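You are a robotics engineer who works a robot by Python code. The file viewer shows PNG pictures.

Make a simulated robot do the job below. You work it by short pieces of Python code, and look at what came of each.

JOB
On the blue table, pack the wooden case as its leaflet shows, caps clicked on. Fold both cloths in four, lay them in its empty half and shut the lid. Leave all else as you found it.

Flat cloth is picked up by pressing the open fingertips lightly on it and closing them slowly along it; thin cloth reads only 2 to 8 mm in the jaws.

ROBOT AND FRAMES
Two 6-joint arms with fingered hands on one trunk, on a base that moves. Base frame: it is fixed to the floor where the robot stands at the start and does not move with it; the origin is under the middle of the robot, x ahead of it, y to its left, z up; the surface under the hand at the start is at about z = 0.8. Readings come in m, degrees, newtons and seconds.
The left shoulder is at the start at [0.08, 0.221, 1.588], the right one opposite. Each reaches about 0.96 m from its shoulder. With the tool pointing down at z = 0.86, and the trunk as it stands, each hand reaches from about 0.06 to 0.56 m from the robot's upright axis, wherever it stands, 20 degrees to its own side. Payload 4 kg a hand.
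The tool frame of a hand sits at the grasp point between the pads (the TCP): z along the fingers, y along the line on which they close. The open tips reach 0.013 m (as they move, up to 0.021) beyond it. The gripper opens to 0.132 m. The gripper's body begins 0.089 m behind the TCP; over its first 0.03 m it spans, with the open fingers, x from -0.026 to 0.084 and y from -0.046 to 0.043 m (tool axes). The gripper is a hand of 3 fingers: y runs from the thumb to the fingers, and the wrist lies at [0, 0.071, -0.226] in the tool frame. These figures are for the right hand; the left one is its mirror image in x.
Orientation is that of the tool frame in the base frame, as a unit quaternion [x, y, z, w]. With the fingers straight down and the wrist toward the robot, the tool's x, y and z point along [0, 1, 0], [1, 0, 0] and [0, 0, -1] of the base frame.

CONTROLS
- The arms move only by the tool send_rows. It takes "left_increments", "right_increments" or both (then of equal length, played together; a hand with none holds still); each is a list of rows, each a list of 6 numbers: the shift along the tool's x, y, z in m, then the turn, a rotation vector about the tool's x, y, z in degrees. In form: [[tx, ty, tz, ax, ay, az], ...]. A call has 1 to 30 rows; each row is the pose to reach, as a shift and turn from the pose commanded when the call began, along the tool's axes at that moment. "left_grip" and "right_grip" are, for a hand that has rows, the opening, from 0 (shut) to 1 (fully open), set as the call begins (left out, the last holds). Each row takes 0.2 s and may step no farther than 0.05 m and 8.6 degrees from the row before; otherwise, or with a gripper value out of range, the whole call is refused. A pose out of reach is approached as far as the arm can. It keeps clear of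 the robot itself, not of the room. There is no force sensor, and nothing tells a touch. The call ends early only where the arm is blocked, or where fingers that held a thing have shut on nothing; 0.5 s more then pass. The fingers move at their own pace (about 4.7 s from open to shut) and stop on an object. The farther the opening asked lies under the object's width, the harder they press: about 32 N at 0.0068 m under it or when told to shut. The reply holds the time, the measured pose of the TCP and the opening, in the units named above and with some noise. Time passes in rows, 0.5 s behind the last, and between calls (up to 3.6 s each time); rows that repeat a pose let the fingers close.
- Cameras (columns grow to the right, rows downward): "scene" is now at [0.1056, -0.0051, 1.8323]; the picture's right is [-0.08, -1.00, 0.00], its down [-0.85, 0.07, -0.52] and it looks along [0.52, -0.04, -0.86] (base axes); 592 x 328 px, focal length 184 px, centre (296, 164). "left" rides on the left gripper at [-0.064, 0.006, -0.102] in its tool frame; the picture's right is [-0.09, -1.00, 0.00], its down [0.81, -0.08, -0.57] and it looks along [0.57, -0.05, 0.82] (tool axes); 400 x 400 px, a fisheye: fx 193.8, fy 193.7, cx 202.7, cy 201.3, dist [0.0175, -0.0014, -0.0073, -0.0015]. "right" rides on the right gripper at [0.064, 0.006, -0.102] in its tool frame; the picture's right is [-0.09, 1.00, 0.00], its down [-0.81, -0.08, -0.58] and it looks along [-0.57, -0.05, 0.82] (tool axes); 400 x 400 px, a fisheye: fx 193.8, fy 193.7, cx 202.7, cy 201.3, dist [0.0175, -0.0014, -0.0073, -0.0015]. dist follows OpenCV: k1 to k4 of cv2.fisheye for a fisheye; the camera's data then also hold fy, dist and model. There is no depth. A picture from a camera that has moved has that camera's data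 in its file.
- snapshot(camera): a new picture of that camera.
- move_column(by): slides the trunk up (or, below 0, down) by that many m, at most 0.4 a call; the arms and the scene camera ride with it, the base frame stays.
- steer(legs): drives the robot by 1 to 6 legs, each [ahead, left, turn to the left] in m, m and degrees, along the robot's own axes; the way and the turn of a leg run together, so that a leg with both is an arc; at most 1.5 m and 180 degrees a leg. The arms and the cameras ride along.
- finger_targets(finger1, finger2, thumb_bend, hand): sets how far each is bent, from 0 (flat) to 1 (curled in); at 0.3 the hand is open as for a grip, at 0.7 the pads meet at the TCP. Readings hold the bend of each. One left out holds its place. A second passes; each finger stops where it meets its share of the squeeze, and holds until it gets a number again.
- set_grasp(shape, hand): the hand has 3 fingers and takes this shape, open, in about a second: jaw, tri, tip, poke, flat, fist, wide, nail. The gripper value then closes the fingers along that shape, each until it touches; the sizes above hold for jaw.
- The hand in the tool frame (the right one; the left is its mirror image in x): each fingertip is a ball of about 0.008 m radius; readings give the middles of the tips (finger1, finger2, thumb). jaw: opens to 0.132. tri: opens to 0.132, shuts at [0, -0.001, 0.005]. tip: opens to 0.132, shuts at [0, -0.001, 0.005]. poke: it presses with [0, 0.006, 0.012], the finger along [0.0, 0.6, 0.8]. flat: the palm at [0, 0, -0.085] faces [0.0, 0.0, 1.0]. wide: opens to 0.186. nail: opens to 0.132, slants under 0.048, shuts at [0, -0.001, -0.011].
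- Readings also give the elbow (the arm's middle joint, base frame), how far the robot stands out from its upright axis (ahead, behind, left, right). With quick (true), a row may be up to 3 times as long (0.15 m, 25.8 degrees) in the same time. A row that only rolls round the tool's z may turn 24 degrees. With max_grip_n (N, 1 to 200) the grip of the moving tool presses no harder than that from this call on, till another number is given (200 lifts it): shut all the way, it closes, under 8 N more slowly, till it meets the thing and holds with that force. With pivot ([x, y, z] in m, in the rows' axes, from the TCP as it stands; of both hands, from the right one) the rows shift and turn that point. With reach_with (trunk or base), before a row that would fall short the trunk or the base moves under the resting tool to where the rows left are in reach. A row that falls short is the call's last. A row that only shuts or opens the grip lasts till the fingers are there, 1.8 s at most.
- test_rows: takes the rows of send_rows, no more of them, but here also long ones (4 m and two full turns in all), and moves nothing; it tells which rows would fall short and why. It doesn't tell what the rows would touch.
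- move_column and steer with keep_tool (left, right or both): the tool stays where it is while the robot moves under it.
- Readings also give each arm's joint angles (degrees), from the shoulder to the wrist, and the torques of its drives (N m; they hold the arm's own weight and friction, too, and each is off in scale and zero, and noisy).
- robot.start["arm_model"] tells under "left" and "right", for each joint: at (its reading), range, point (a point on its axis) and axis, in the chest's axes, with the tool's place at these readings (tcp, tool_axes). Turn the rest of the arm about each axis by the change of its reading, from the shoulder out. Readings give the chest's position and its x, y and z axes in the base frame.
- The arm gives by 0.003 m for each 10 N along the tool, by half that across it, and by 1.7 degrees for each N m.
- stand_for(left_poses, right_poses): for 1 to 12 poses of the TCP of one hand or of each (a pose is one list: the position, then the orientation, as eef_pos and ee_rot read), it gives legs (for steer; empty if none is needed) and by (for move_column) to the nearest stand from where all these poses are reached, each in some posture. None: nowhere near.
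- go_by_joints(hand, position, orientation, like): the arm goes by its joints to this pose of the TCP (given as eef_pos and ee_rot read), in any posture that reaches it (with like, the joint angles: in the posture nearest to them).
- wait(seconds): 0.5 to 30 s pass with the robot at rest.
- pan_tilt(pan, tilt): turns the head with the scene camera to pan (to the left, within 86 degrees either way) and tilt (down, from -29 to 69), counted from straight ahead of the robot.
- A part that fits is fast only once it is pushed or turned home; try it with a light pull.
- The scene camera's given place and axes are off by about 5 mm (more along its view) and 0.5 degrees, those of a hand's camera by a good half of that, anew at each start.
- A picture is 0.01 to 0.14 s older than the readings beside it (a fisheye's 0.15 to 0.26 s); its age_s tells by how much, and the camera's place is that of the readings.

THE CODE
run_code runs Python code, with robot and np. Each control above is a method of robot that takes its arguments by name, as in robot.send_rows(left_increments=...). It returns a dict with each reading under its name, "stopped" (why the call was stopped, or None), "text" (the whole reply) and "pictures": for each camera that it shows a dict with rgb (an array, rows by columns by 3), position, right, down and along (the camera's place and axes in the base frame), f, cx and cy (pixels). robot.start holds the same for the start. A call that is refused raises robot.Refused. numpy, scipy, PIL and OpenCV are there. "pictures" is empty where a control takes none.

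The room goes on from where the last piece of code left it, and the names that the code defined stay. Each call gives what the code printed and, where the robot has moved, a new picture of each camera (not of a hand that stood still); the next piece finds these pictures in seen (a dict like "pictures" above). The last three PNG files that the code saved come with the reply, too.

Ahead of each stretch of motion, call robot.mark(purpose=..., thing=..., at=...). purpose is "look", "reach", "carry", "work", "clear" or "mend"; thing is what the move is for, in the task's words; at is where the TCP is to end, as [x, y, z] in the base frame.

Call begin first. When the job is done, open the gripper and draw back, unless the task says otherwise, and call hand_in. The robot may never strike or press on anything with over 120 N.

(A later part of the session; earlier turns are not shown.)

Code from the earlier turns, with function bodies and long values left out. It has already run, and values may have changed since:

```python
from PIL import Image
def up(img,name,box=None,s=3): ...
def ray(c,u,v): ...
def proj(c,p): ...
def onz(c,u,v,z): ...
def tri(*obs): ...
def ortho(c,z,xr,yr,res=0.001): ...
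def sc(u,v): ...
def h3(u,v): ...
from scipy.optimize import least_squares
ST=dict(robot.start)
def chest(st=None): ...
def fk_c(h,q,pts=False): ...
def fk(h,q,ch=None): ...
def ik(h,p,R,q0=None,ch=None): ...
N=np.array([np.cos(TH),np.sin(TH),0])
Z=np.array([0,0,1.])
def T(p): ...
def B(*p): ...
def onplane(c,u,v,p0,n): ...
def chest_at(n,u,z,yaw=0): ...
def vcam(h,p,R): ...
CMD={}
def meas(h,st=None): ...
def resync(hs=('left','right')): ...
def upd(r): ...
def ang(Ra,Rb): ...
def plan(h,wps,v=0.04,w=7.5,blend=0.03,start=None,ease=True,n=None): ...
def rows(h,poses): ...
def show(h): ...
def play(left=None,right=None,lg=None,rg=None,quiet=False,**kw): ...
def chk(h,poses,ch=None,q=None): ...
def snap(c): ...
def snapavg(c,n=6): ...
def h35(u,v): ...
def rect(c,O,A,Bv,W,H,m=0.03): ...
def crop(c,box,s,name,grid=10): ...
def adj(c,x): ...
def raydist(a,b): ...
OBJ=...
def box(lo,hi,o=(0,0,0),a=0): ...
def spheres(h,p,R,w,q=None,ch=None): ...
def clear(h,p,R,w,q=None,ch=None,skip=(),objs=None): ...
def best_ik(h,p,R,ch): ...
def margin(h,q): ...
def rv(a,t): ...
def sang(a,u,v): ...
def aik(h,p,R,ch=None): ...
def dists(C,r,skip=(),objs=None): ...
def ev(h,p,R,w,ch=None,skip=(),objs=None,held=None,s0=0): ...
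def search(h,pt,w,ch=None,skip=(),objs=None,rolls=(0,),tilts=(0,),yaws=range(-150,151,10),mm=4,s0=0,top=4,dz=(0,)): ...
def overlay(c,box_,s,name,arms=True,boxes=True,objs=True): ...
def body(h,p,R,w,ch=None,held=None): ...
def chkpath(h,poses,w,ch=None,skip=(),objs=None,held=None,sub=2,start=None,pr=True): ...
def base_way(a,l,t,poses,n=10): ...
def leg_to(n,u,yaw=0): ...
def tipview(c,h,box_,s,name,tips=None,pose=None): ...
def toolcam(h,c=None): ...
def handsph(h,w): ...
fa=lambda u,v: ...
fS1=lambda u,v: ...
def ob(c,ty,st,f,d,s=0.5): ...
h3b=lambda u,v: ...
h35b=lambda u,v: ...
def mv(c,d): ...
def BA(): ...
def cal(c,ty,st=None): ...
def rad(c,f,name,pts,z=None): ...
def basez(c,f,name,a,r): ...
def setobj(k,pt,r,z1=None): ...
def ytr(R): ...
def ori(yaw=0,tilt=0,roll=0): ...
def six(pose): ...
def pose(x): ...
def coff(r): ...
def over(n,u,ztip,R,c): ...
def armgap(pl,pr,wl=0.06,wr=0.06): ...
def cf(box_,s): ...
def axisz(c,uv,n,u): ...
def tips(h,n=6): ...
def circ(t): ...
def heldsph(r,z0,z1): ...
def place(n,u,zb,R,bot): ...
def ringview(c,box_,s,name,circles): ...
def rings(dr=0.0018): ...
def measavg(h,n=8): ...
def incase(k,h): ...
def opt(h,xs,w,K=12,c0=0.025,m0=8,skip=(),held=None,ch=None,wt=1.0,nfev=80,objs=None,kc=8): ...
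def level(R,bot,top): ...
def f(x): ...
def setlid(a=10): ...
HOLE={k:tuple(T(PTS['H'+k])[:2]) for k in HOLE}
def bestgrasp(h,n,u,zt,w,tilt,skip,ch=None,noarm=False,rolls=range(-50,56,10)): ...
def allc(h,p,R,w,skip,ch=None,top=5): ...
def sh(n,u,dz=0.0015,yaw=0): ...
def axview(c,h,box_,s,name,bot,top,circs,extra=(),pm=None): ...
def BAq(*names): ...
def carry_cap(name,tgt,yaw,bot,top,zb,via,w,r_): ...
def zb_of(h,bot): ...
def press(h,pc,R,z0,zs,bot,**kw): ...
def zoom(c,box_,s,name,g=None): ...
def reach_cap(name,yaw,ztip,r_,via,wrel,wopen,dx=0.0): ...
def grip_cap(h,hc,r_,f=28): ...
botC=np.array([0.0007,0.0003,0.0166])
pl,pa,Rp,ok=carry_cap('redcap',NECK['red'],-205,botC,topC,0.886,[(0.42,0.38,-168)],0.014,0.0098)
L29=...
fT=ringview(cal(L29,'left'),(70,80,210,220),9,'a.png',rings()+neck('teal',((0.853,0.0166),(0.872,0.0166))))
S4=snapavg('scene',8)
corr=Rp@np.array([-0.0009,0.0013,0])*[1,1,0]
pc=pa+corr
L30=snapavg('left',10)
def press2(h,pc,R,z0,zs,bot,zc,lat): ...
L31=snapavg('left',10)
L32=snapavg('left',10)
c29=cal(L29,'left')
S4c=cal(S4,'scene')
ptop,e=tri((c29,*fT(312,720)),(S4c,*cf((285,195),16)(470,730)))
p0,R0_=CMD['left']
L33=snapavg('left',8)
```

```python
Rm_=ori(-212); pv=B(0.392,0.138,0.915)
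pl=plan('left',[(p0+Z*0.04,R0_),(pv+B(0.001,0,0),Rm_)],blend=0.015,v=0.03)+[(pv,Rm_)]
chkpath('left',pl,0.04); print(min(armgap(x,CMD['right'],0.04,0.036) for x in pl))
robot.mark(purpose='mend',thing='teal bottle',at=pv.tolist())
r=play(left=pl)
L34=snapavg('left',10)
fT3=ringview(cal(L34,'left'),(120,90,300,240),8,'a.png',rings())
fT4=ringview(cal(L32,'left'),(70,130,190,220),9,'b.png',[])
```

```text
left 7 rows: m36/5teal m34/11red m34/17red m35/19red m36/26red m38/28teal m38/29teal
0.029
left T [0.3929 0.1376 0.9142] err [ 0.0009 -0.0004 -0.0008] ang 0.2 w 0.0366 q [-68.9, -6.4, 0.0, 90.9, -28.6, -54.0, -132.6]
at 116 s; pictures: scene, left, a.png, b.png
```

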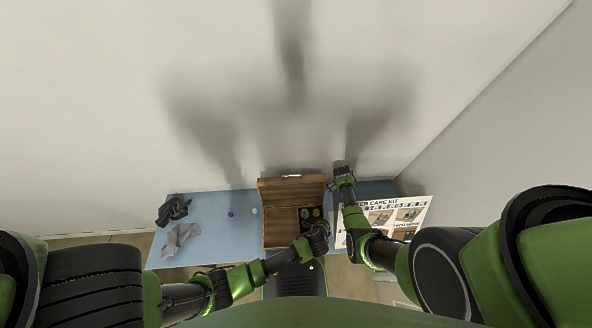

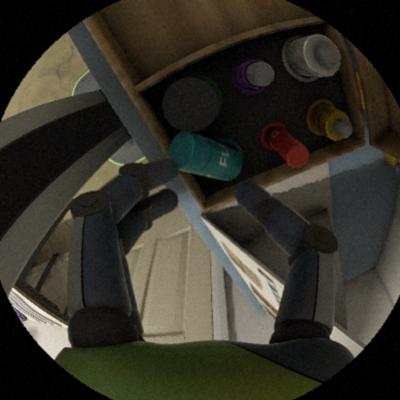

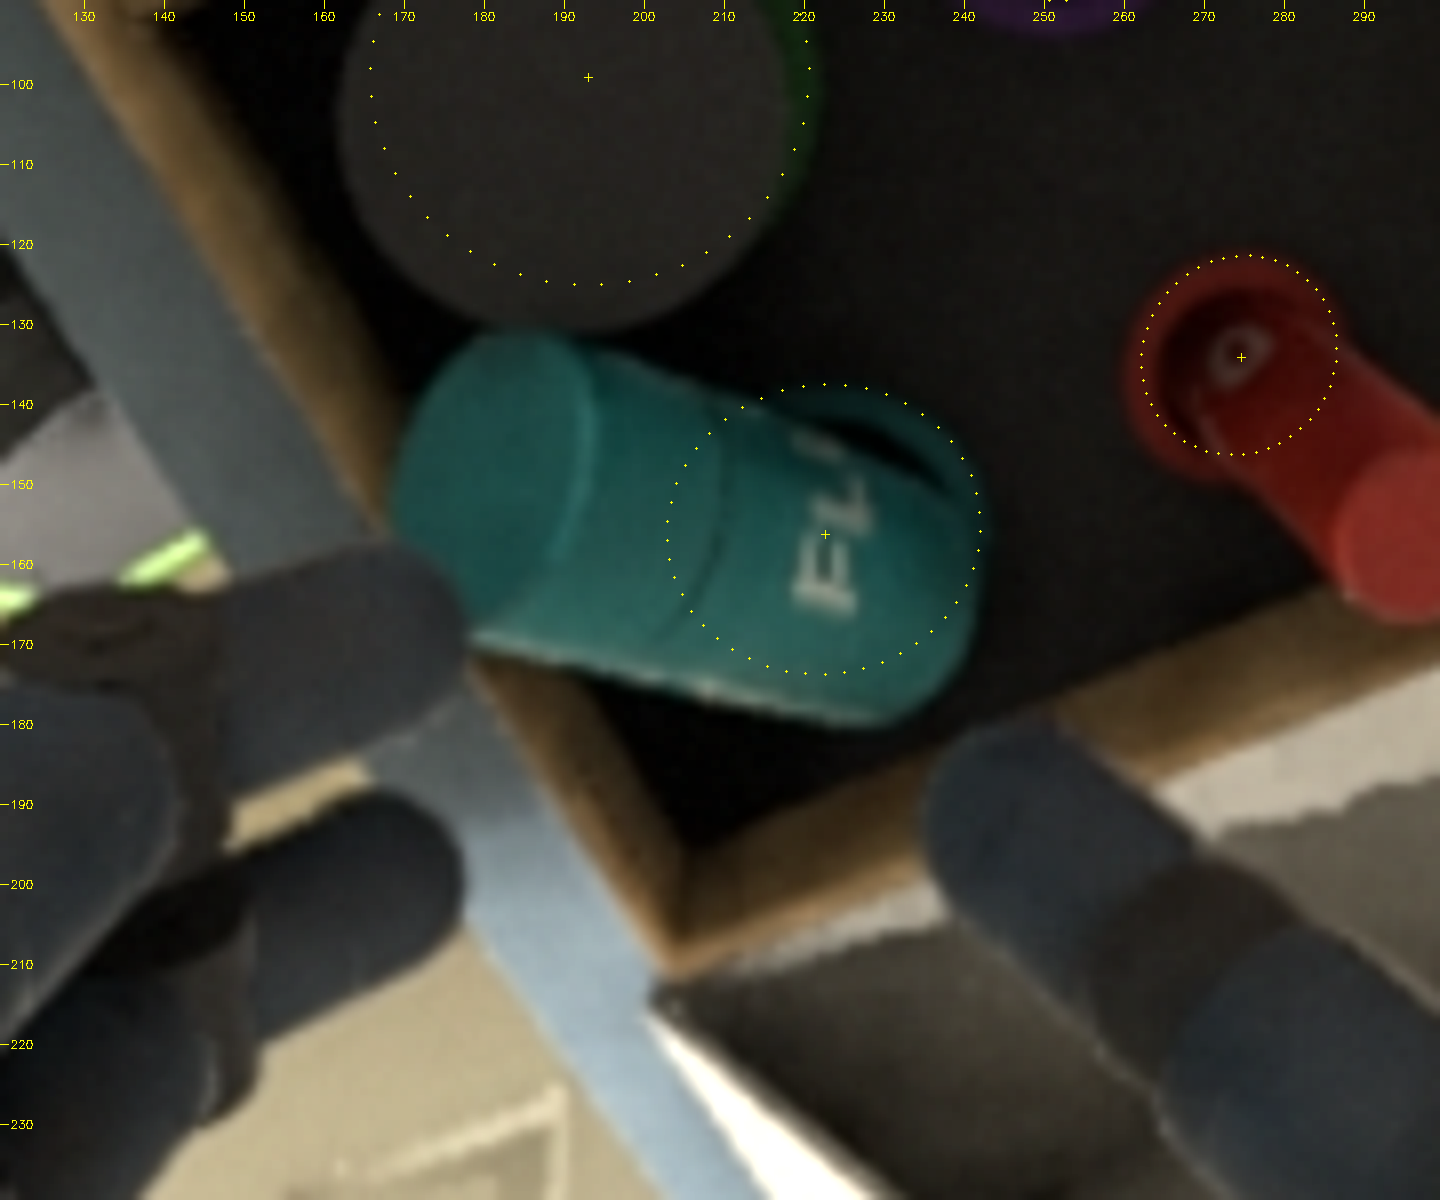

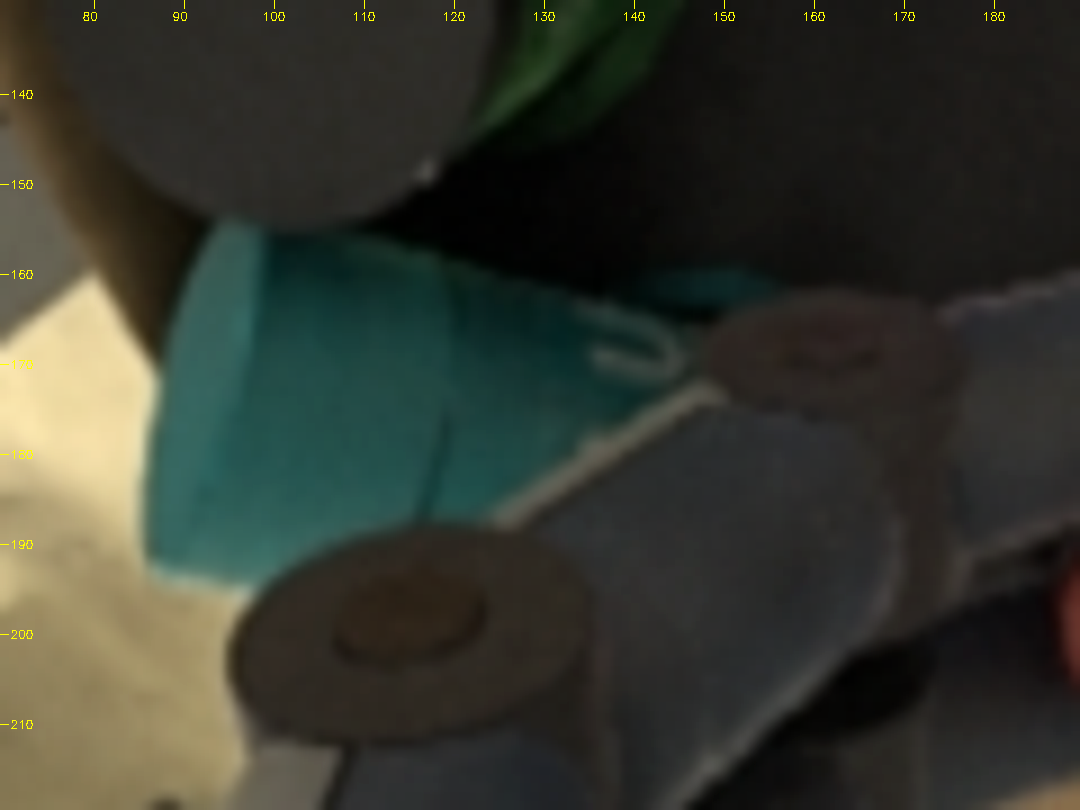

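```python
c34=cal(L34,'left'); c32=cal(L32,'left')
def circres(c,f,pts,cen,ax,r_):
    e1=np.cross(ax,Z); e1/=np.linalg.norm(e1); e2=np.cross(ax,e1); t=np.linspace(0,2*np.pi,361)[:,None]
    uv=proj(c,cen+r_*(np.cos(t)*e1+np.sin(t)*e2)); return [np.linalg.norm(uv-f(*a),axis=1).min() for a in pts]
def silres(c,f,pts,cen,ax,r_):
    o=[]
    for a in pts:
        p,d=ray(c,*f(*a)); n=np.cross(d,ax); n/=np.linalg.norm(n); o.append((abs((cen-p)@n)-r_)*1200)
    return o
def un(x): ax=B(np.sin(x[3])*np.cos(x[4]),np.sin(x[3])*np.sin(x[4]),np.cos(x[3])); return B(x[:3]),ax,x[5]
def f(x):
    top,ax,Ln=un(x); r_=0.0166
    return np.r_[circres(c34,fT3,[(520,330),(575,355),(592,440),(565,545),(500,617),(392,500),(415,410),(460,355)],top,ax,r_),
      circres(c34,fT3,[(715,430),(722,500),(705,575),(660,635)],top-0.0178*ax,ax,r_),circres(c34,fT3,[(978,590),(955,670),(900,722)],top-Ln*ax,ax,r_),
      silres(c34,fT3,[(620,353),(750,408),(930,487),(520,655),(700,700),(830,722)],top,ax,r_),
      circres(c29,fT,[(345,565),(378,610),(345,760),(252,820),(265,720),(300,620),(272,878)],top,ax,r_),circres(c29,fT,[(545,640),(535,745),(485,885)],top-0.0178*ax,ax,r_),
      silres(c29,fT,[(450,585),(600,635),(350,902),(500,935)],top,ax,r_),circres(c32,fT4,[(160,380),(143,520),(200,260),(262,280),(225,460)],top,ax,r_)]
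r=least_squares(f,[0.3785,0.153,0.858,np.radians(55),np.radians(125),0.066],x_scale=[.001,.001,.001,.02,.02,.001]); top_,ax_,Ln_=un(r.x)
print(r.x[:3],np.degrees(r.x[3:5]),r.x[5],np.abs(r.fun).round(1)); print('base',T(top_-Ln_*ax_))
```

```text
[0.3794 0.1561 0.8609] [ 56.7222 118.7576] 0.06811876697675377 [1.1 1.  0.9 0.3 0.1 0.2 0.5 0.2 0.1 0.2 0.9 1.  0.3 0.1 0.5 0.1 0.3 1.  1.7 2.1 0.6 0.2 0.7 0.4 0.7 0.2 0.3 0.7 1.7 1.  1.2 1.3 1.6 0.7 1.  0.8 0.7 1.  0.8
 0.6]
base [0.4068 0.1062 0.8235]
at 116 s; pictures: none, as the robot has not moved
```

```python
e1=np.cross(ax_,Z); e1/=np.linalg.norm(e1); e1*=np.sign(e1@N); e2=np.cross(e1,ax_); e2*=np.sign(e2[2])
OBJ['green'][4]=0.8565
def gpose(s,phi,al,sg,dx=0,be=0):
    ph,a=np.radians([phi,al]); y=sg*(np.cos(ph)*e1+np.sin(ph)*e2); n2=np.cos(ph)*e2-np.sin(ph)*e1; z=-(np.cos(a)*ax_+np.sin(a)*n2); x=np.cross(y,z); R=np.stack([x,y,z],1)@rv(np.array([1.,0,0]),np.radians(be))
    yf=np.sqrt(0.0246**2-(0.012*np.cos(a))**2); c=(0.0246-yf)/2; w=0.0246+yf-0.016
    return top_-s*ax_-R@np.array([dx,c,0.0047]),R,w
res=[]
for sg in(1,-1):
  for al in(15,25,35,45,60,75,90):
    best=[]
    for s in np.arange(0.008,0.04,0.003):
      if s-0.012*np.sin(np.radians(al))<0.003: continue
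      for phi in range(-50,51,10):
        p,R,w=gpose(s,phi,al,sg); S=handsph('left',w+0.006); C=T(p+S[:,:3]@R.T); D,ks=dists(C,S[:,3],('teal',)); i,j=np.unravel_index(D.argmin(),D.shape)
        best.append((round(1000*D.min(),1),round(s,3),phi,ks[i],int(j)))
    best.sort(reverse=True); b=best[0]; p,R,w=gpose(b[1],b[2],al,sg); q,ex,_,_=aik('left',p,R)
    print(sg,al,best[:3],ytr(R).round(0),'m',round(margin('left',q)),armgap((p,R),CMD['right'],0.04,0.036))
```

```text
1 15 [(np.float64(-5.2), np.float64(0.008), 30, 'cfront', 14), (np.float64(-6.5), np.float64(0.011), 30, 'cfront', 14), (np.float64(-6.7), np.float64(0.014), 20, 'green', 0)] [ 11.  25. -38.] m 51 0.167
1 25 [(np.float64(-6.3), np.float64(0.011), 30, 'cfront', 14), (np.float64(-6.6), np.float64(0.02), 10, 'green', 1), (np.float64(-6.9), np.float64(0.029), 50, 'foam', 14)] [ 11.  25. -28.] m 46 0.142
1 35 [(np.float64(-6.3), np.float64(0.02), 10, 'cfront', 14), (np.float64(-6.6), np.float64(0.038), 0, 'green', 2), (np.float64(-6.6), np.float64(0.011), 30, 'cfront', 14)] [ 23.   8. -21.] m 48 0.124
1 45 [(np.float64(-6.4), np.float64(0.014), 20, 'cfront', 14), (np.float64(-6.6), np.float64(0.038), 0, 'cfront', 14), (np.float64(-7.0), np.float64(0.029), 50, 'foam', 14)] [ 17.  17. -10.] m 41 0.077
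1 60 [(np.float64(-4.8), np.float64(0.038), -10, 'cfront', 14), (np.float64(-4.9), np.float64(0.032), -10, 'cfront', 14), (np.float64(-5.0), np.float64(0.038), -20, 'green', 2)] [34. -8.  4.] m 33 0.081
1 75 [(np.float64(-4.3), np.float64(0.035), -20, 'foam', 7), (np.float64(-4.4), np.float64(0.029), -10, 'green', 0), (np.float64(-4.6), np.float64(0.032), -20, 'green', 1)] [ 40. -17.  20.] m 10 0.061
1 90 [(np.float64(-6.8), np.float64(0.029), -20, 'red', 12), (np.float64(-7.3), np.float64(0.029), -30, 'foam', 7), (np.float64(-7.4), np.float64(0.029), 50, 'cfront', 15)] [ 40. -17.  35.] m 10 0.029
-1 15 [(np.float64(-4.8), np.float64(0.008), 10, 'cfront', 7), (np.float64(-5.5), np.float64(0.011), 0, 'green', 14), (np.float64(-6.0), np.float64(0.014), 0, 'cfront', 7)] [-157.   -8.   41.] m 24 0.18
-1 25 [(np.float64(-4.2), np.float64(0.014), 0, 'cfront', 7), (np.float64(-4.8), np.float64(0.011), 10, 'cfront', 7), (np.float64(-5.6), np.float64(0.011), 0, 'green', 14)] [-151.   -0.   32.] m 29 0.132
-1 35 [(np.float64(-3.2), np.float64(0.014), 0, 'green', 14), (np.float64(-3.3), np.float64(0.011), 10, 'cfront', 7), (np.float64(-4.4), np.float64(0.017), 0, 'cfront', 7)] [-151.   -0.   22.] m 31 0.098
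-1 45 [(np.float64(-2.1), np.float64(0.017), 0, 'cfront', 7), (np.float64(-3.0), np.float64(0.014), 10, 'cfront', 7), (np.float64(-3.4), np.float64(0.014), 0, 'green', 14)] [-151.   -0.   12.] m 33 0.067
-1 60 [(np.float64(-0.2), np.float64(0.029), -20, 'green', 16), (np.float64(-0.4), np.float64(0.032), -20, 'cfront', 7), (np.float64(-0.7), np.float64(0.023), -10, 'green', 15)] [-140.   17.   -5.] m 33 0.029
-1 75 [(np.float64(1.4), np.float64(0.029), -20, 'cfront', 0), (np.float64(1.4), np.float64(0.026), -20, 'cfront', 0), (np.float64(1.2), np.float64(0.032), -20, 'foam', 14)] [-140.   17.  -20.] m 30 0.006
-1 90 [(np.float64(-4.6), np.float64(0.029), -40, 'purple', 18), (np.float64(-5.6), np.float64(0.032), -40, 'foam', 14), (np.float64(-5.7), np.float64(0.038), -30, 'foam', 14)] [-127.   33.  -41.] m 10 0.021
at 116 s; pictures: none, as the robot has not moved
```

```python
def gpose(s,phi,al,hh,sg=-1,psi=0):
    ph,a=np.radians([phi,al]); y=sg*(np.cos(ph)*e1+np.sin(ph)*e2); n2=np.cos(ph)*e2-np.sin(ph)*e1; z=-(np.cos(a)*ax_+np.sin(a)*n2); x=np.cross(y,z); R=np.stack([x,y,z],1)
    d=0.012*np.cos(a); yt=np.sqrt(0.0246**2-hh**2); yf=np.sqrt(0.0246**2-(d-hh)**2); c=(yt-yf)/2; w=yt+yf-0.016
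    return top_-s*ax_+n2*hh-R@np.array([0,c,0.0047]),R,w
for al in(25,35,45,55):
  for hh in(0.002,0.004,0.006):
    best=[]
    for s in np.arange(0.008,0.032,0.002):
      if s-0.012*np.sin(np.radians(al))<0.003: continue
      for phi in range(-20,31,5):
        p,R,w=gpose(s,phi,al,hh); S=handsph('left',w+0.006); C=T(p+S[:,:3]@R.T); D,ks=dists(C,S[:,3],('teal',)); i,j=np.unravel_index(D.argmin(),D.shape)
        best.append((round(float(1000*D.min()),1),round(float(s),3),phi,ks[i],int(j)))
    best.sort(reverse=True); b=best[0]; p,R,w=gpose(b[1],b[2],al,hh); print(al,hh,best[:2],ytr(R).round(0),round(w,4))
base_=top_-Ln_*ax_; TH0=np.degrees(np.arccos(ax_[2])); kax=np.cross(ax_,Z); kax/=np.linalg.norm(kax)
def stand(p,R,th,yaw,zb,xy=None):
    M=rv(Z,np.radians(yaw))@rv(kax,np.radians(TH0-th)); b=B(*(xy or HOLE['teal']),zb); return b+M@(p-base_),M@R
for al in(25,35,45):
    p,R,w=gpose(0.014,0,al,0.004)
    for th in(15,5):
        print(al,th,[(yw,ev('left',*x,0.034,None,('teal',))[:3],armgap(x,CMD['right'],0.034,0.036)) for yw in(0,-30,-60,-80) for x in[stand(p,R,th,yw,0.824)]])
```

```text
25 0.002 [(-2.9, 0.014, 0, 'cfront', 7), (-3.1, 0.012, 5, 'cfront', 7)] [-151.   -0.   32.] 0.0315
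25 0.004 [(-1.2, 0.014, 0, 'cfront', 7), (-1.5, 0.012, 5, 'cfront', 7)] [-151.   -0.   32.] 0.0319
25 0.006 [(0.5, 0.01, 5, 'green', 14), (0.2, 0.014, 0, 'cfront', 7)] [-154.   -4.   32.] 0.032
35 0.002 [(-1.2, 0.01, 10, 'green', 14), (-2.1, 0.016, 0, 'cfront', 7)] [-157.   -8.   21.] 0.0318
35 0.004 [(0.2, 0.01, 10, 'cfront', 7), (-0.7, 0.016, 0, 'cfront', 7)] [-157.   -8.   21.] 0.0322
35 0.006 [(1.5, 0.01, 10, 'cfront', 7), (1.1, 0.012, 5, 'green', 14)] [-157.   -8.   21.] 0.0322
45 0.002 [(-0.6, 0.016, 0, 'green', 14), (-0.6, 0.012, 10, 'cfront', 7)] [-151.   -0.   12.] 0.0322
45 0.004 [(0.7, 0.012, 10, 'cfront', 7), (0.5, 0.016, 0, 'green', 14)] [-157.   -8.   11.] 0.0325
45 0.006 [(2.2, 0.02, -5, 'cfront', 7), (2.1, 0.014, 5, 'green', 14)] [-148.    4.   12.] 0.0323
55 0.002 [(0.7, 0.018, 0, 'cfront', 0), (0.6, 0.028, -15, 'cfront', 7)] [-151.   -0.    2.] 0.0326
55 0.004 [(2.3, 0.028, -15, 'cfront', 7), (2.0, 0.02, -5, 'green', 15)] [-143.   12.    1.] 0.0327
55 0.006 [(3.8, 0.028, -15, 'cfront', 7), (3.5, 0.02, -5, 'green', 14)] [-143.   12.    1.] 0.0324
25 15 [(0, (24.0, 0.0245, 'red'), -0.026), (-30, (34.5, 0.0123, 'red'), 0.003), (-60, (35.7, 0.0134, 'red'), 0.033), (-80, (19.4, 0.0171, 'green'), 0.057)]
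25 5 [(0, (23.5, 0.0039, 'leaf'), -0.032), (-30, (32.6, 0.0044, 'leaf'), -0.012), (-60, (30.5, 0.014, 'leaf'), 0.013), (-80, (28.5, 0.0045, 'leaf'), 0.038)]
35 15 [(0, (22.3, 0.0114, 'leaf'), -0.032), (-30, (32.9, 0.011, 'leaf'), -0.009), (-60, (31.4, 0.0148, 'red'), 0.017), (-80, (27.2, 0.0111, 'leaf'), 0.042)]
35 5 [(0, (np.float64(-21.8), -0.0169, 'leaf'), -0.041), (-30, (30.2, -0.0117, 'leaf'), 0.0), (-60, (27.0, 0.004, 'leaf'), 0.022), (-80, (26.2, -0.0011, 'leaf'), 0.038)]
45 15 [(0, (np.float64(-15.8), -0.012, 'leaf'), -0.037), (-30, (31.6, -0.0056, 'leaf'), 0.002), (-60, (27.9, 0.0119, 'leaf'), 0.023), (-80, (27.4, 0.0049, 'leaf'), 0.041)]
45 5 [(0, (np.float64(-61.3), -0.033, 'leaf'), -0.042), (-30, (np.float64(-31.6), -0.0208, 'leaf'), -0.013), (-60, (24.3, -0.0044, 'leaf'), 0.043), (-80, (22.1, -0.006, 'leaf'), 0.057)]
at 116 s; pictures: none, as the robot has not moved
```

```python
pgT,RgT,wT=gpose(0.0125,5,35,0.005); print(T(pgT),ytr(RgT),wT)
pre=pgT+Z*0.022
pl=plan('left',[(pre+Z*0.002,RgT)],v=0.03)+[(pre,RgT)]
chkpath('left',pl,0.041,skip=('teal',)); print(min(armgap(x,CMD['right'],0.04,0.036) for x in pl))
def tealclear(p,R,w):
    S=handsph('left',w); C=p+S[:,:3]@R.T; a=(C-base_)@ax_; rr=np.linalg.norm(C-base_-a[:,None]*ax_,axis=1); d=np.stack([rr-0.0166,np.abs(a-Ln_/2)-Ln_/2],1)
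    return round(1000*float((np.linalg.norm(np.maximum(d,0),axis=1)+np.minimum(d.max(1),0)-S[:,3]).min()),1)
print([tealclear(*x,0.041) for x in pl],[tealclear(pgT+Z*d,RgT,0.04) for d in(0.016,0.01,0.005,0)])
robot.mark(purpose='mend',thing='teal bottle',at=pgT.tolist())
r=play(left=pl,lg=0.040/0.132)
L35=snapavg('left',8)
Rax=np.stack([e1,e2,ax_],1)
tl=[(top_-s*ax_,Rax,0.0166,(0,255,255)) for s in(0,0.018,Ln_)]
ringview(cal(L35,'left'),(120,110,300,270),7,'a.png',rings()+tl+[(B(*HOLE['green'],0.8565),np.eye(3),0.022,(255,0,255))])
```

```text
[0.3843 0.1458 0.8626] [-153.9907   -4.1785   21.6219] 0.032207721227196354
left 11 rows: m38/39 m37/37 m36/36 m35/36 m33/36 m32/34 m31/30 m30/25green m29/22green m28/20green m28/18green
0.056
[29.5, 26.0, 22.7, 19.5, 16.5, 13.7, 11.2, 9.3, 8.2, 7.9, 6.8] [3.9, 2.9, 3.1, 3.8]
left T [0.3842 0.1454 0.8841] err [-0.0001 -0.0004 -0.0005] ang 0.4 w 0.0403 q [-79.2, -7.7, 0.0, 83.2, -50.5, -75.1, -54.5]
at 119 s; pictures: scene, left, a.png
```

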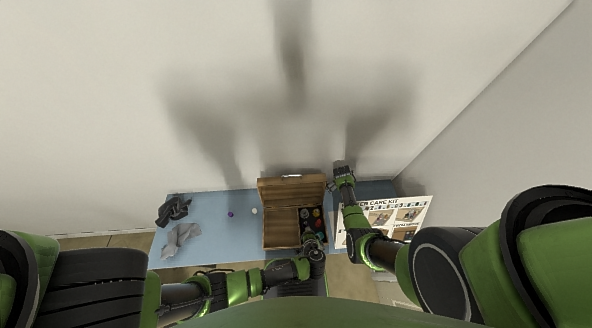

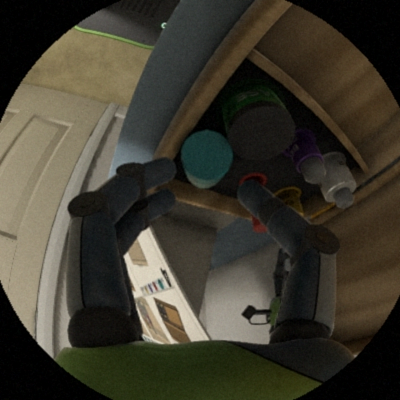

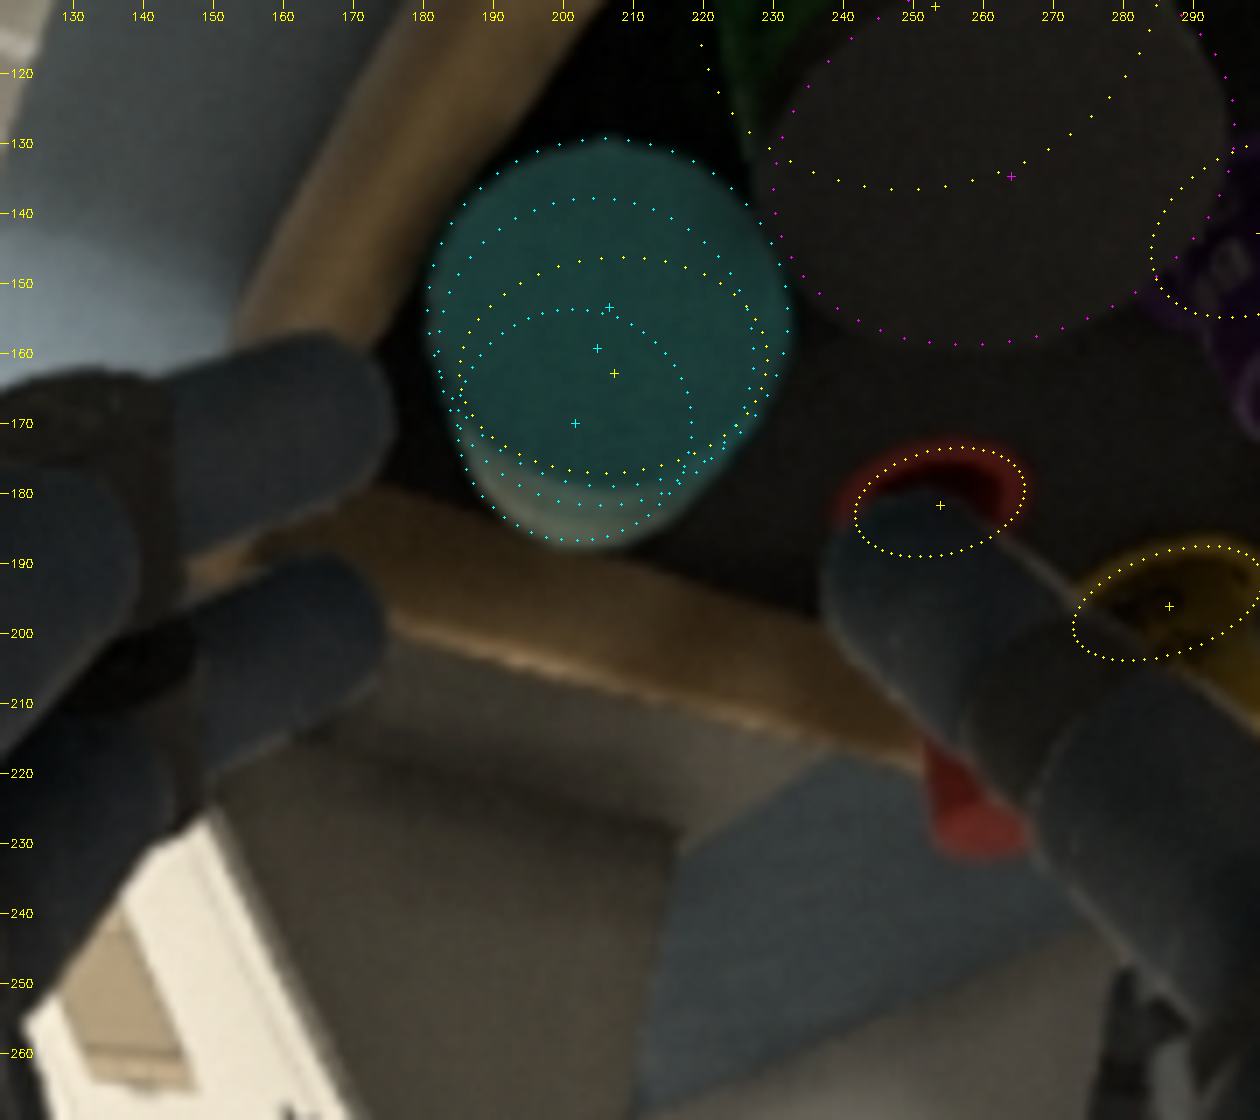

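```python
r=play(left=[(pgT+Z*d,RgT) for d in(0.015,0.008,0.003,0.0003)],lg=0.038/0.132)
if not r['stopped']: r=play(left=[CMD['left']]*2,lg=0.0,max_grip_n=16)
print(ST['left_fingertips'])
L36=snapavg('left',8)
ringview(cal(L36,'left'),(140,130,280,260),8,'a.png',rings()+tl)
```

```text
left T [0.384  0.1454 0.864 ] err [-0.0003 -0.0004  0.0011] ang 0.4 w 0.0383 q [-79.1, -6.5, 0.0, 78.4, -51.2, -72.7, -51.6]
left T [0.3844 0.1455 0.8633] err [ 0.0001 -0.0003  0.0004] ang 0.4 w 0.0281 q [-79.1, -6.4, 0.0, 78.3, -51.2, -72.6, -51.7]
[[-0.0121, 0.0273, 0.0043], [0.0117, 0.019, 0.0051], [-0.0001, -0.0208, 0.0041]]
at 121 s; pictures: scene, left, a.png
```

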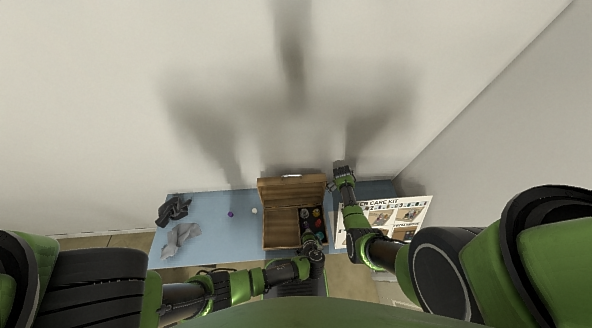

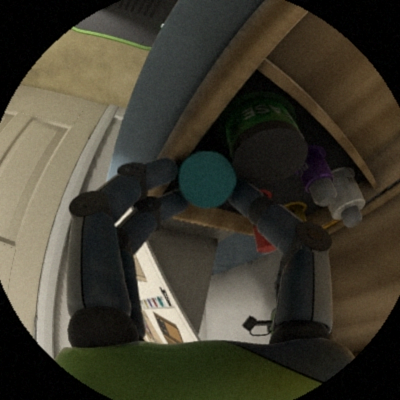

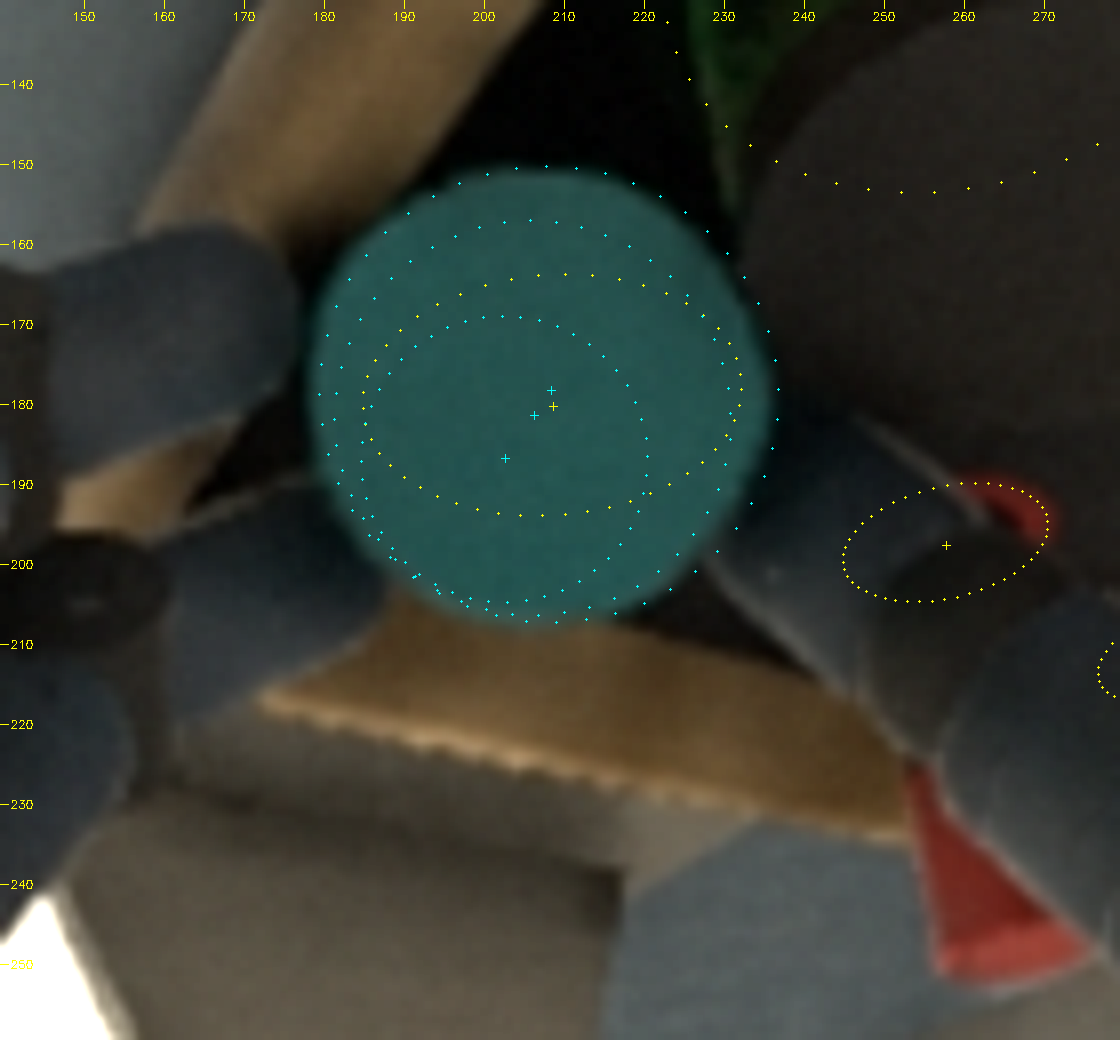

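```python
p0,R0_=CMD['left']; hx,hy=HOLE['teal']
key=[(54,0,0.831,(0.4058,0.112)),(48,-3,0.838,(hx,hy)),(35,-22,0.836,(hx,hy)),(22,-46,0.833,(hx,hy)),(13,-66,0.830,(hx,hy))]
pl=[]
for a,b in zip([(TH0,0,0.8235,(0.4068,0.1062))]+key[:-1],key):
    k=max(2,int(np.ceil(np.hypot(a[0]-b[0],a[1]-b[1])/7)))
    for t in np.linspace(0,1,k+1)[1:]:
        m=lambda i:np.array(a[i])*(1-t)+np.array(b[i])*t
        pl.append(stand(p0,R0_,float(m(0)),float(m(1)),float(m(2)),tuple(m(3))))
pl.append(pl[-1])
chkpath('left',pl,0.03,skip=('teal',)); g=[armgap(x,CMD['right'],0.03,0.036) for x in pl]; print(g)
t=robot.test_rows(left_increments=rows('left',pl))['text']; print(t)
if min(g)>0.01 and 'fall short' not in t:
    robot.mark(purpose='mend',thing='teal bottle',at=pl[-1][0].tolist())
    r=play(left=pl); print(ST['left_fingertips'])
    L37=snapavg('left',8); pm,Rm=meas('left'); M=Rm@R0_.T
    tl2=[(pm+M@(c-p0),M@Rax,rr,col) for c,_,rr,col in tl]
    fT5=ringview(cal(L37,'left'),(130,120,290,270),8,'a.png',rings()+tl2)
    S5=snapavg('scene',8); ringview(cal(S5,'scene'),(285,195,345,255),14,'b.png',rings()+tl2)
```

```text
left 17 rows: m28/1green m29/4green m29/8green m30/13green m32/16green m33/19green m34/22green m34/23green m34/23green m34/21red m34/19red m33/17red m32/16red m31/17red m31/18red m30/13leaf m30/13leaf
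[0.089, 0.082, 0.073, 0.064, 0.058, 0.052, 0.046, 0.039, 0.033, 0.027, 0.022, 0.019, 0.019, 0.02, 0.023, 0.026, 0.026]
every row is in reach
left fingertips at the last pose, as now bent (base frame): [[0.425, 0.0, 0.889], [0.409, -0.017, 0.88], [0.436, -0.048, 0.886]]
left T [0.4076 0.1254 0.8896] err [-0.0001  0.0008 -0.0003] ang 0.2 w 0.0261 q [-77.6, 3.1, 0.0, 73.3, -46.3, -58.3, -134.0]
[[-0.0121, 0.0239, 0.0057], [0.0117, 0.019, 0.0051], [0.0002, -0.0186, 0.0022]]
at 126 s; pictures: scene, left, a.png, b.png
```

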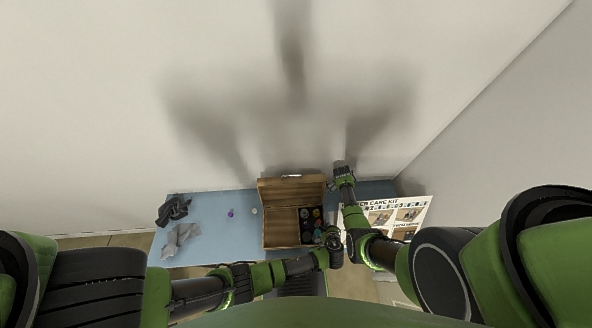

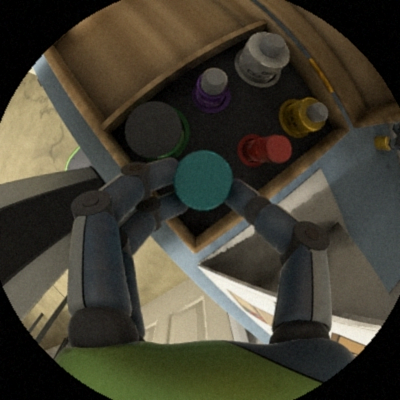

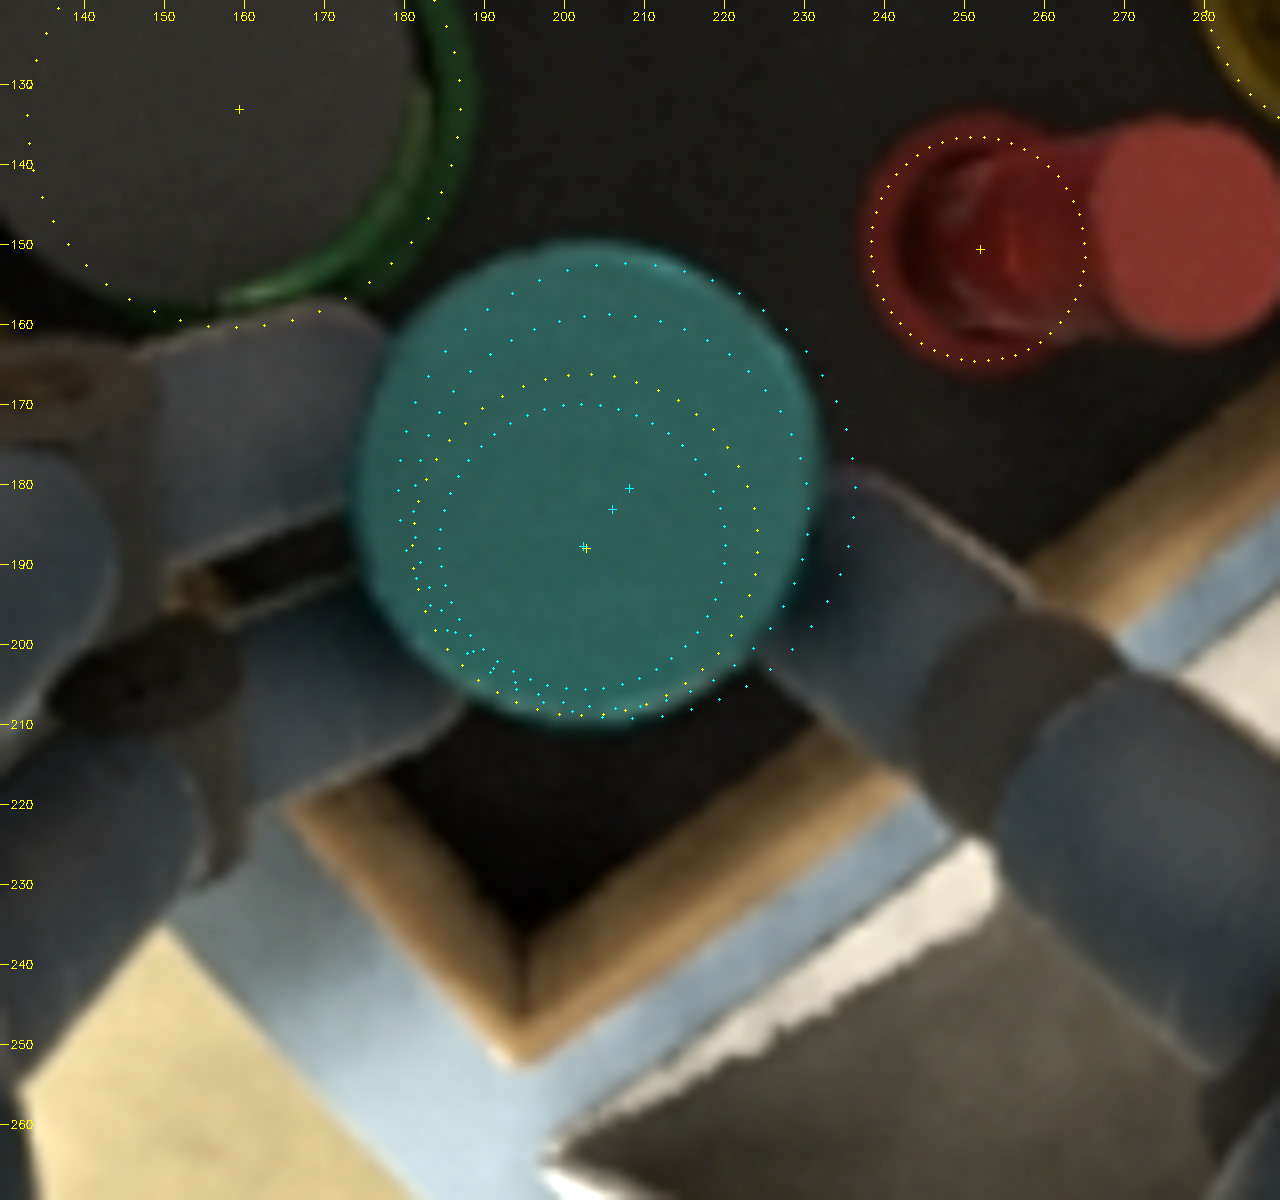

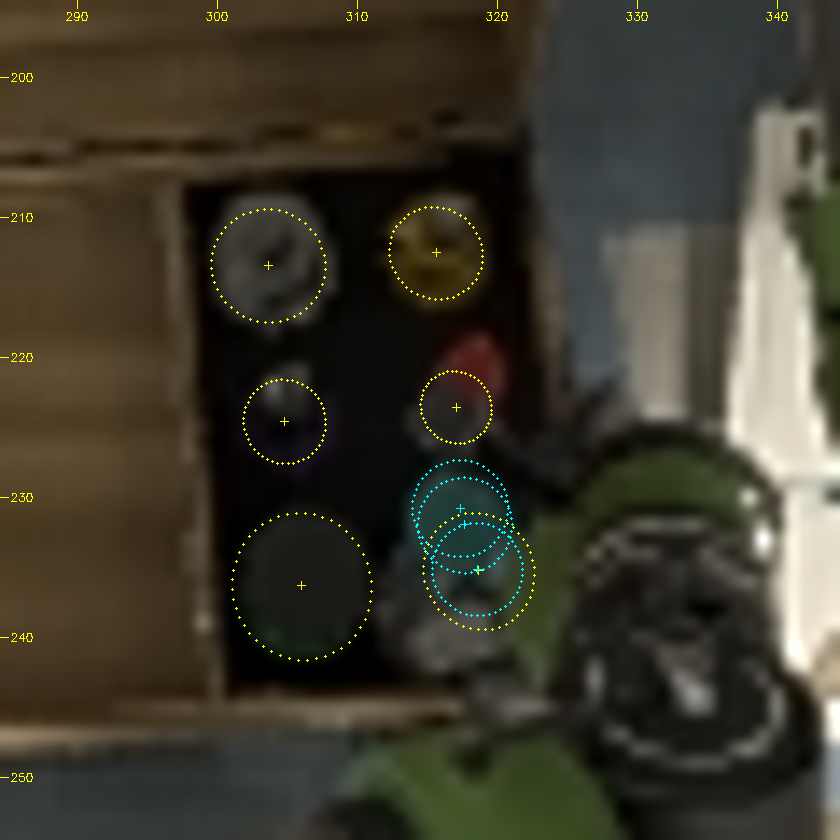

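```python
hd=np.array([np.cos(np.radians(53)),np.sin(np.radians(53))])
pl=[stand(p0,R0_,th,-66,zb,tuple(np.array([hx,hy-0.0005])+hd*o)) for th,zb,o in((13,0.828,-0.003),(13,0.8255,-0.002),(12,0.8235,-0.001),(11,0.821,-0.001),(10,0.818,-0.001),(9,0.815,-0.001),(9,0.814,-0.001))]
m,cm=chkpath('left',pl,0.03,skip=('teal',)); print([armgap(x,CMD['right'],0.03,0.036) for x in pl])
robot.mark(purpose='mend',thing='teal bottle',at=pl[-1][0].tolist())
r=play(left=pl); print(ST['left_fingertips'],ST['left_joint torques'])
L38=snapavg('left',8)
Image.fromarray(np.hstack([zoom(c,(150,130,260,240),6,None,2.0) for c in(L37,L38)])).save('a.png')
```

```text
left 7 rows: m29/10leaf m29/10leaf m29/10leaf m28/9leaf m28/8leaf m27/6leaf m27/6leaf
[0.026, 0.029, 0.03, 0.031, 0.033, 0.035, 0.036]
left T [0.404  0.1172 0.8804] err [-0.0005 -0.0028  0.0063] ang 0.3 w 0.0261 q [-79.8, 7.1, 0.0, 65.6, -50.2, -59.9, -130.9]
[[-0.0117, 0.0232, 0.0041], [0.0121, 0.0177, 0.0048], [0.0002, -0.0186, 0.0022]] [-0.12, 3.04, -0.23, 3.27, 0.25, 0.29, 0.58]
at 128 s; pictures: scene, left, a.png
```

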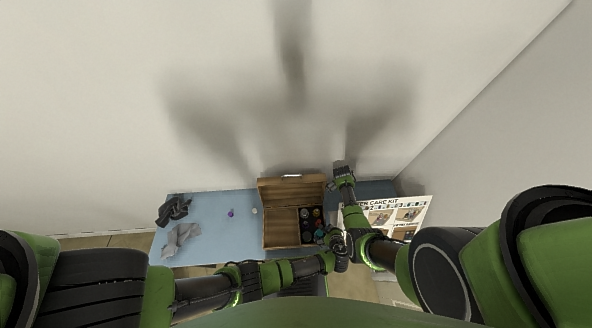

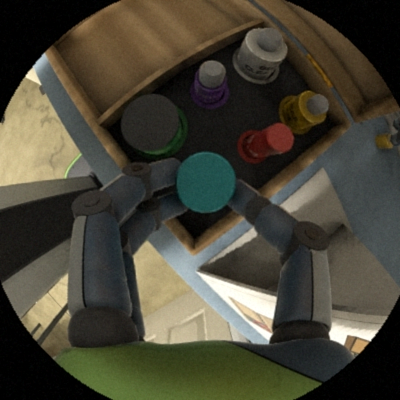

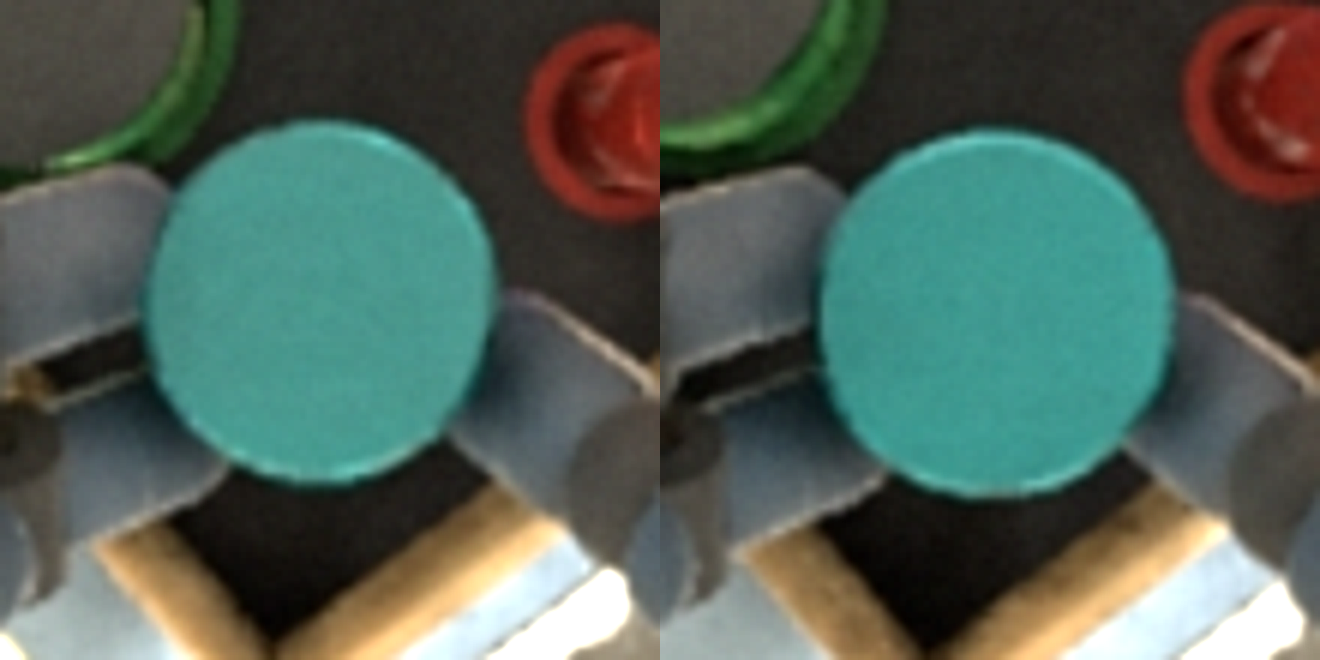

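```python
seq=((11,0.819,-0.001),(14,0.8215,-0.001),(18,0.821,0.0),(18,0.8205,0.003),(18,0.820,0.005),(16,0.818,0.005),(14,0.815,0.004),(13,0.8135,0.0035))
pl=[stand(p0,R0_,th,-66,zb,tuple(np.array([hx,hy])+hd*o)) for th,zb,o in seq]
robot.mark(purpose='mend',thing='teal bottle',at=pl[-1][0].tolist())
r=play(left=pl); print(ST['left_fingertips'],ST['left_joint torques'])
L39=snapavg('left',8)
Image.fromarray(np.hstack([zoom(c,(150,130,260,240),6,None,2.0) for c in(L38,L39)])).save('a.png')
```

```text
left T [0.4102 0.1253 0.8798] err [ 0.0004 -0.002   0.0064] ang 0.3 w 0.0257 q [-77.1, 3.8, 0.0, 70.5, -47.4, -56.5, -132.5]
[[-0.0117, 0.0232, 0.0041], [0.0119, 0.0165, 0.0046], [0.0002, -0.0186, 0.0022]] [-0.4, 2.26, -0.08, 3.14, 0.59, 0.52, 0.73]
at 130 s; pictures: scene, left, a.png
```

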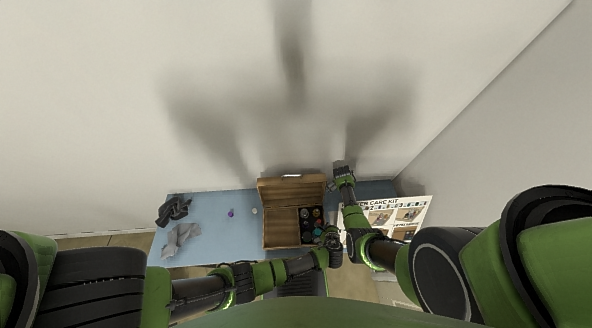

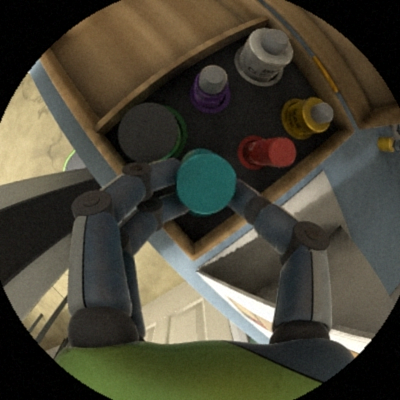

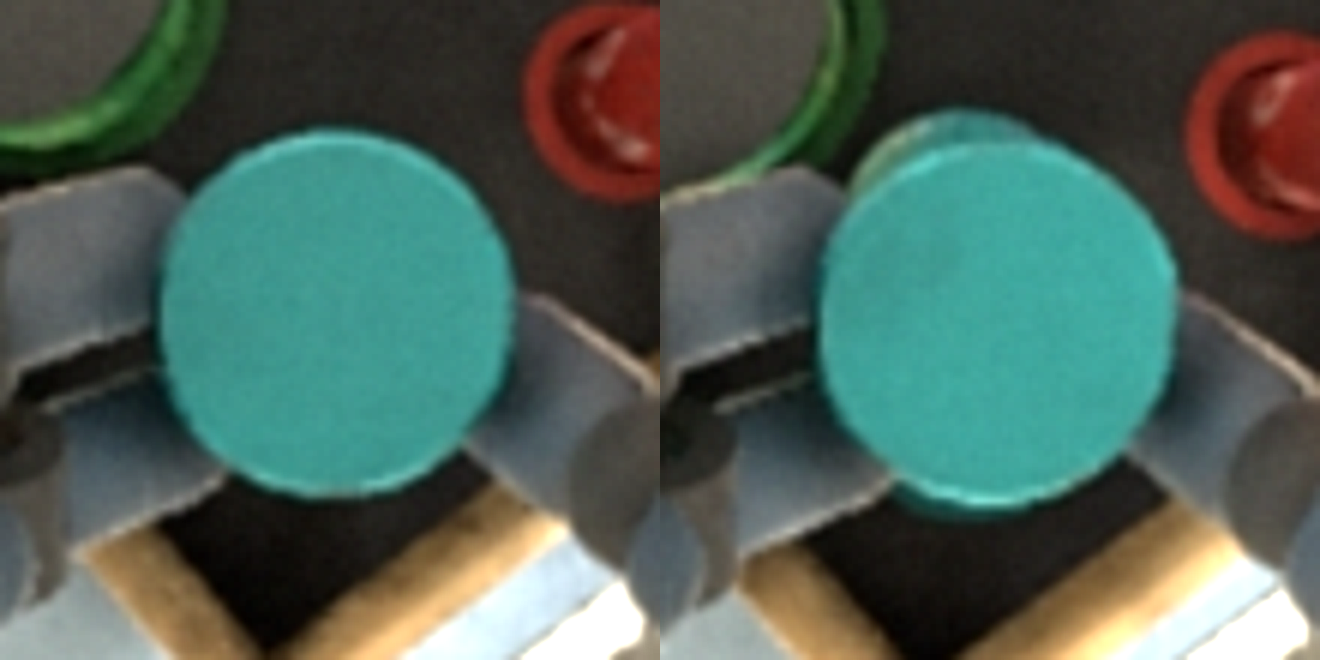

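```python
c39=cal(L39,'left'); fT6=ringview(c39,(165,135,250,225),13,'a.png',rings())
```

```text
at 130 s; pictures: a.png
```

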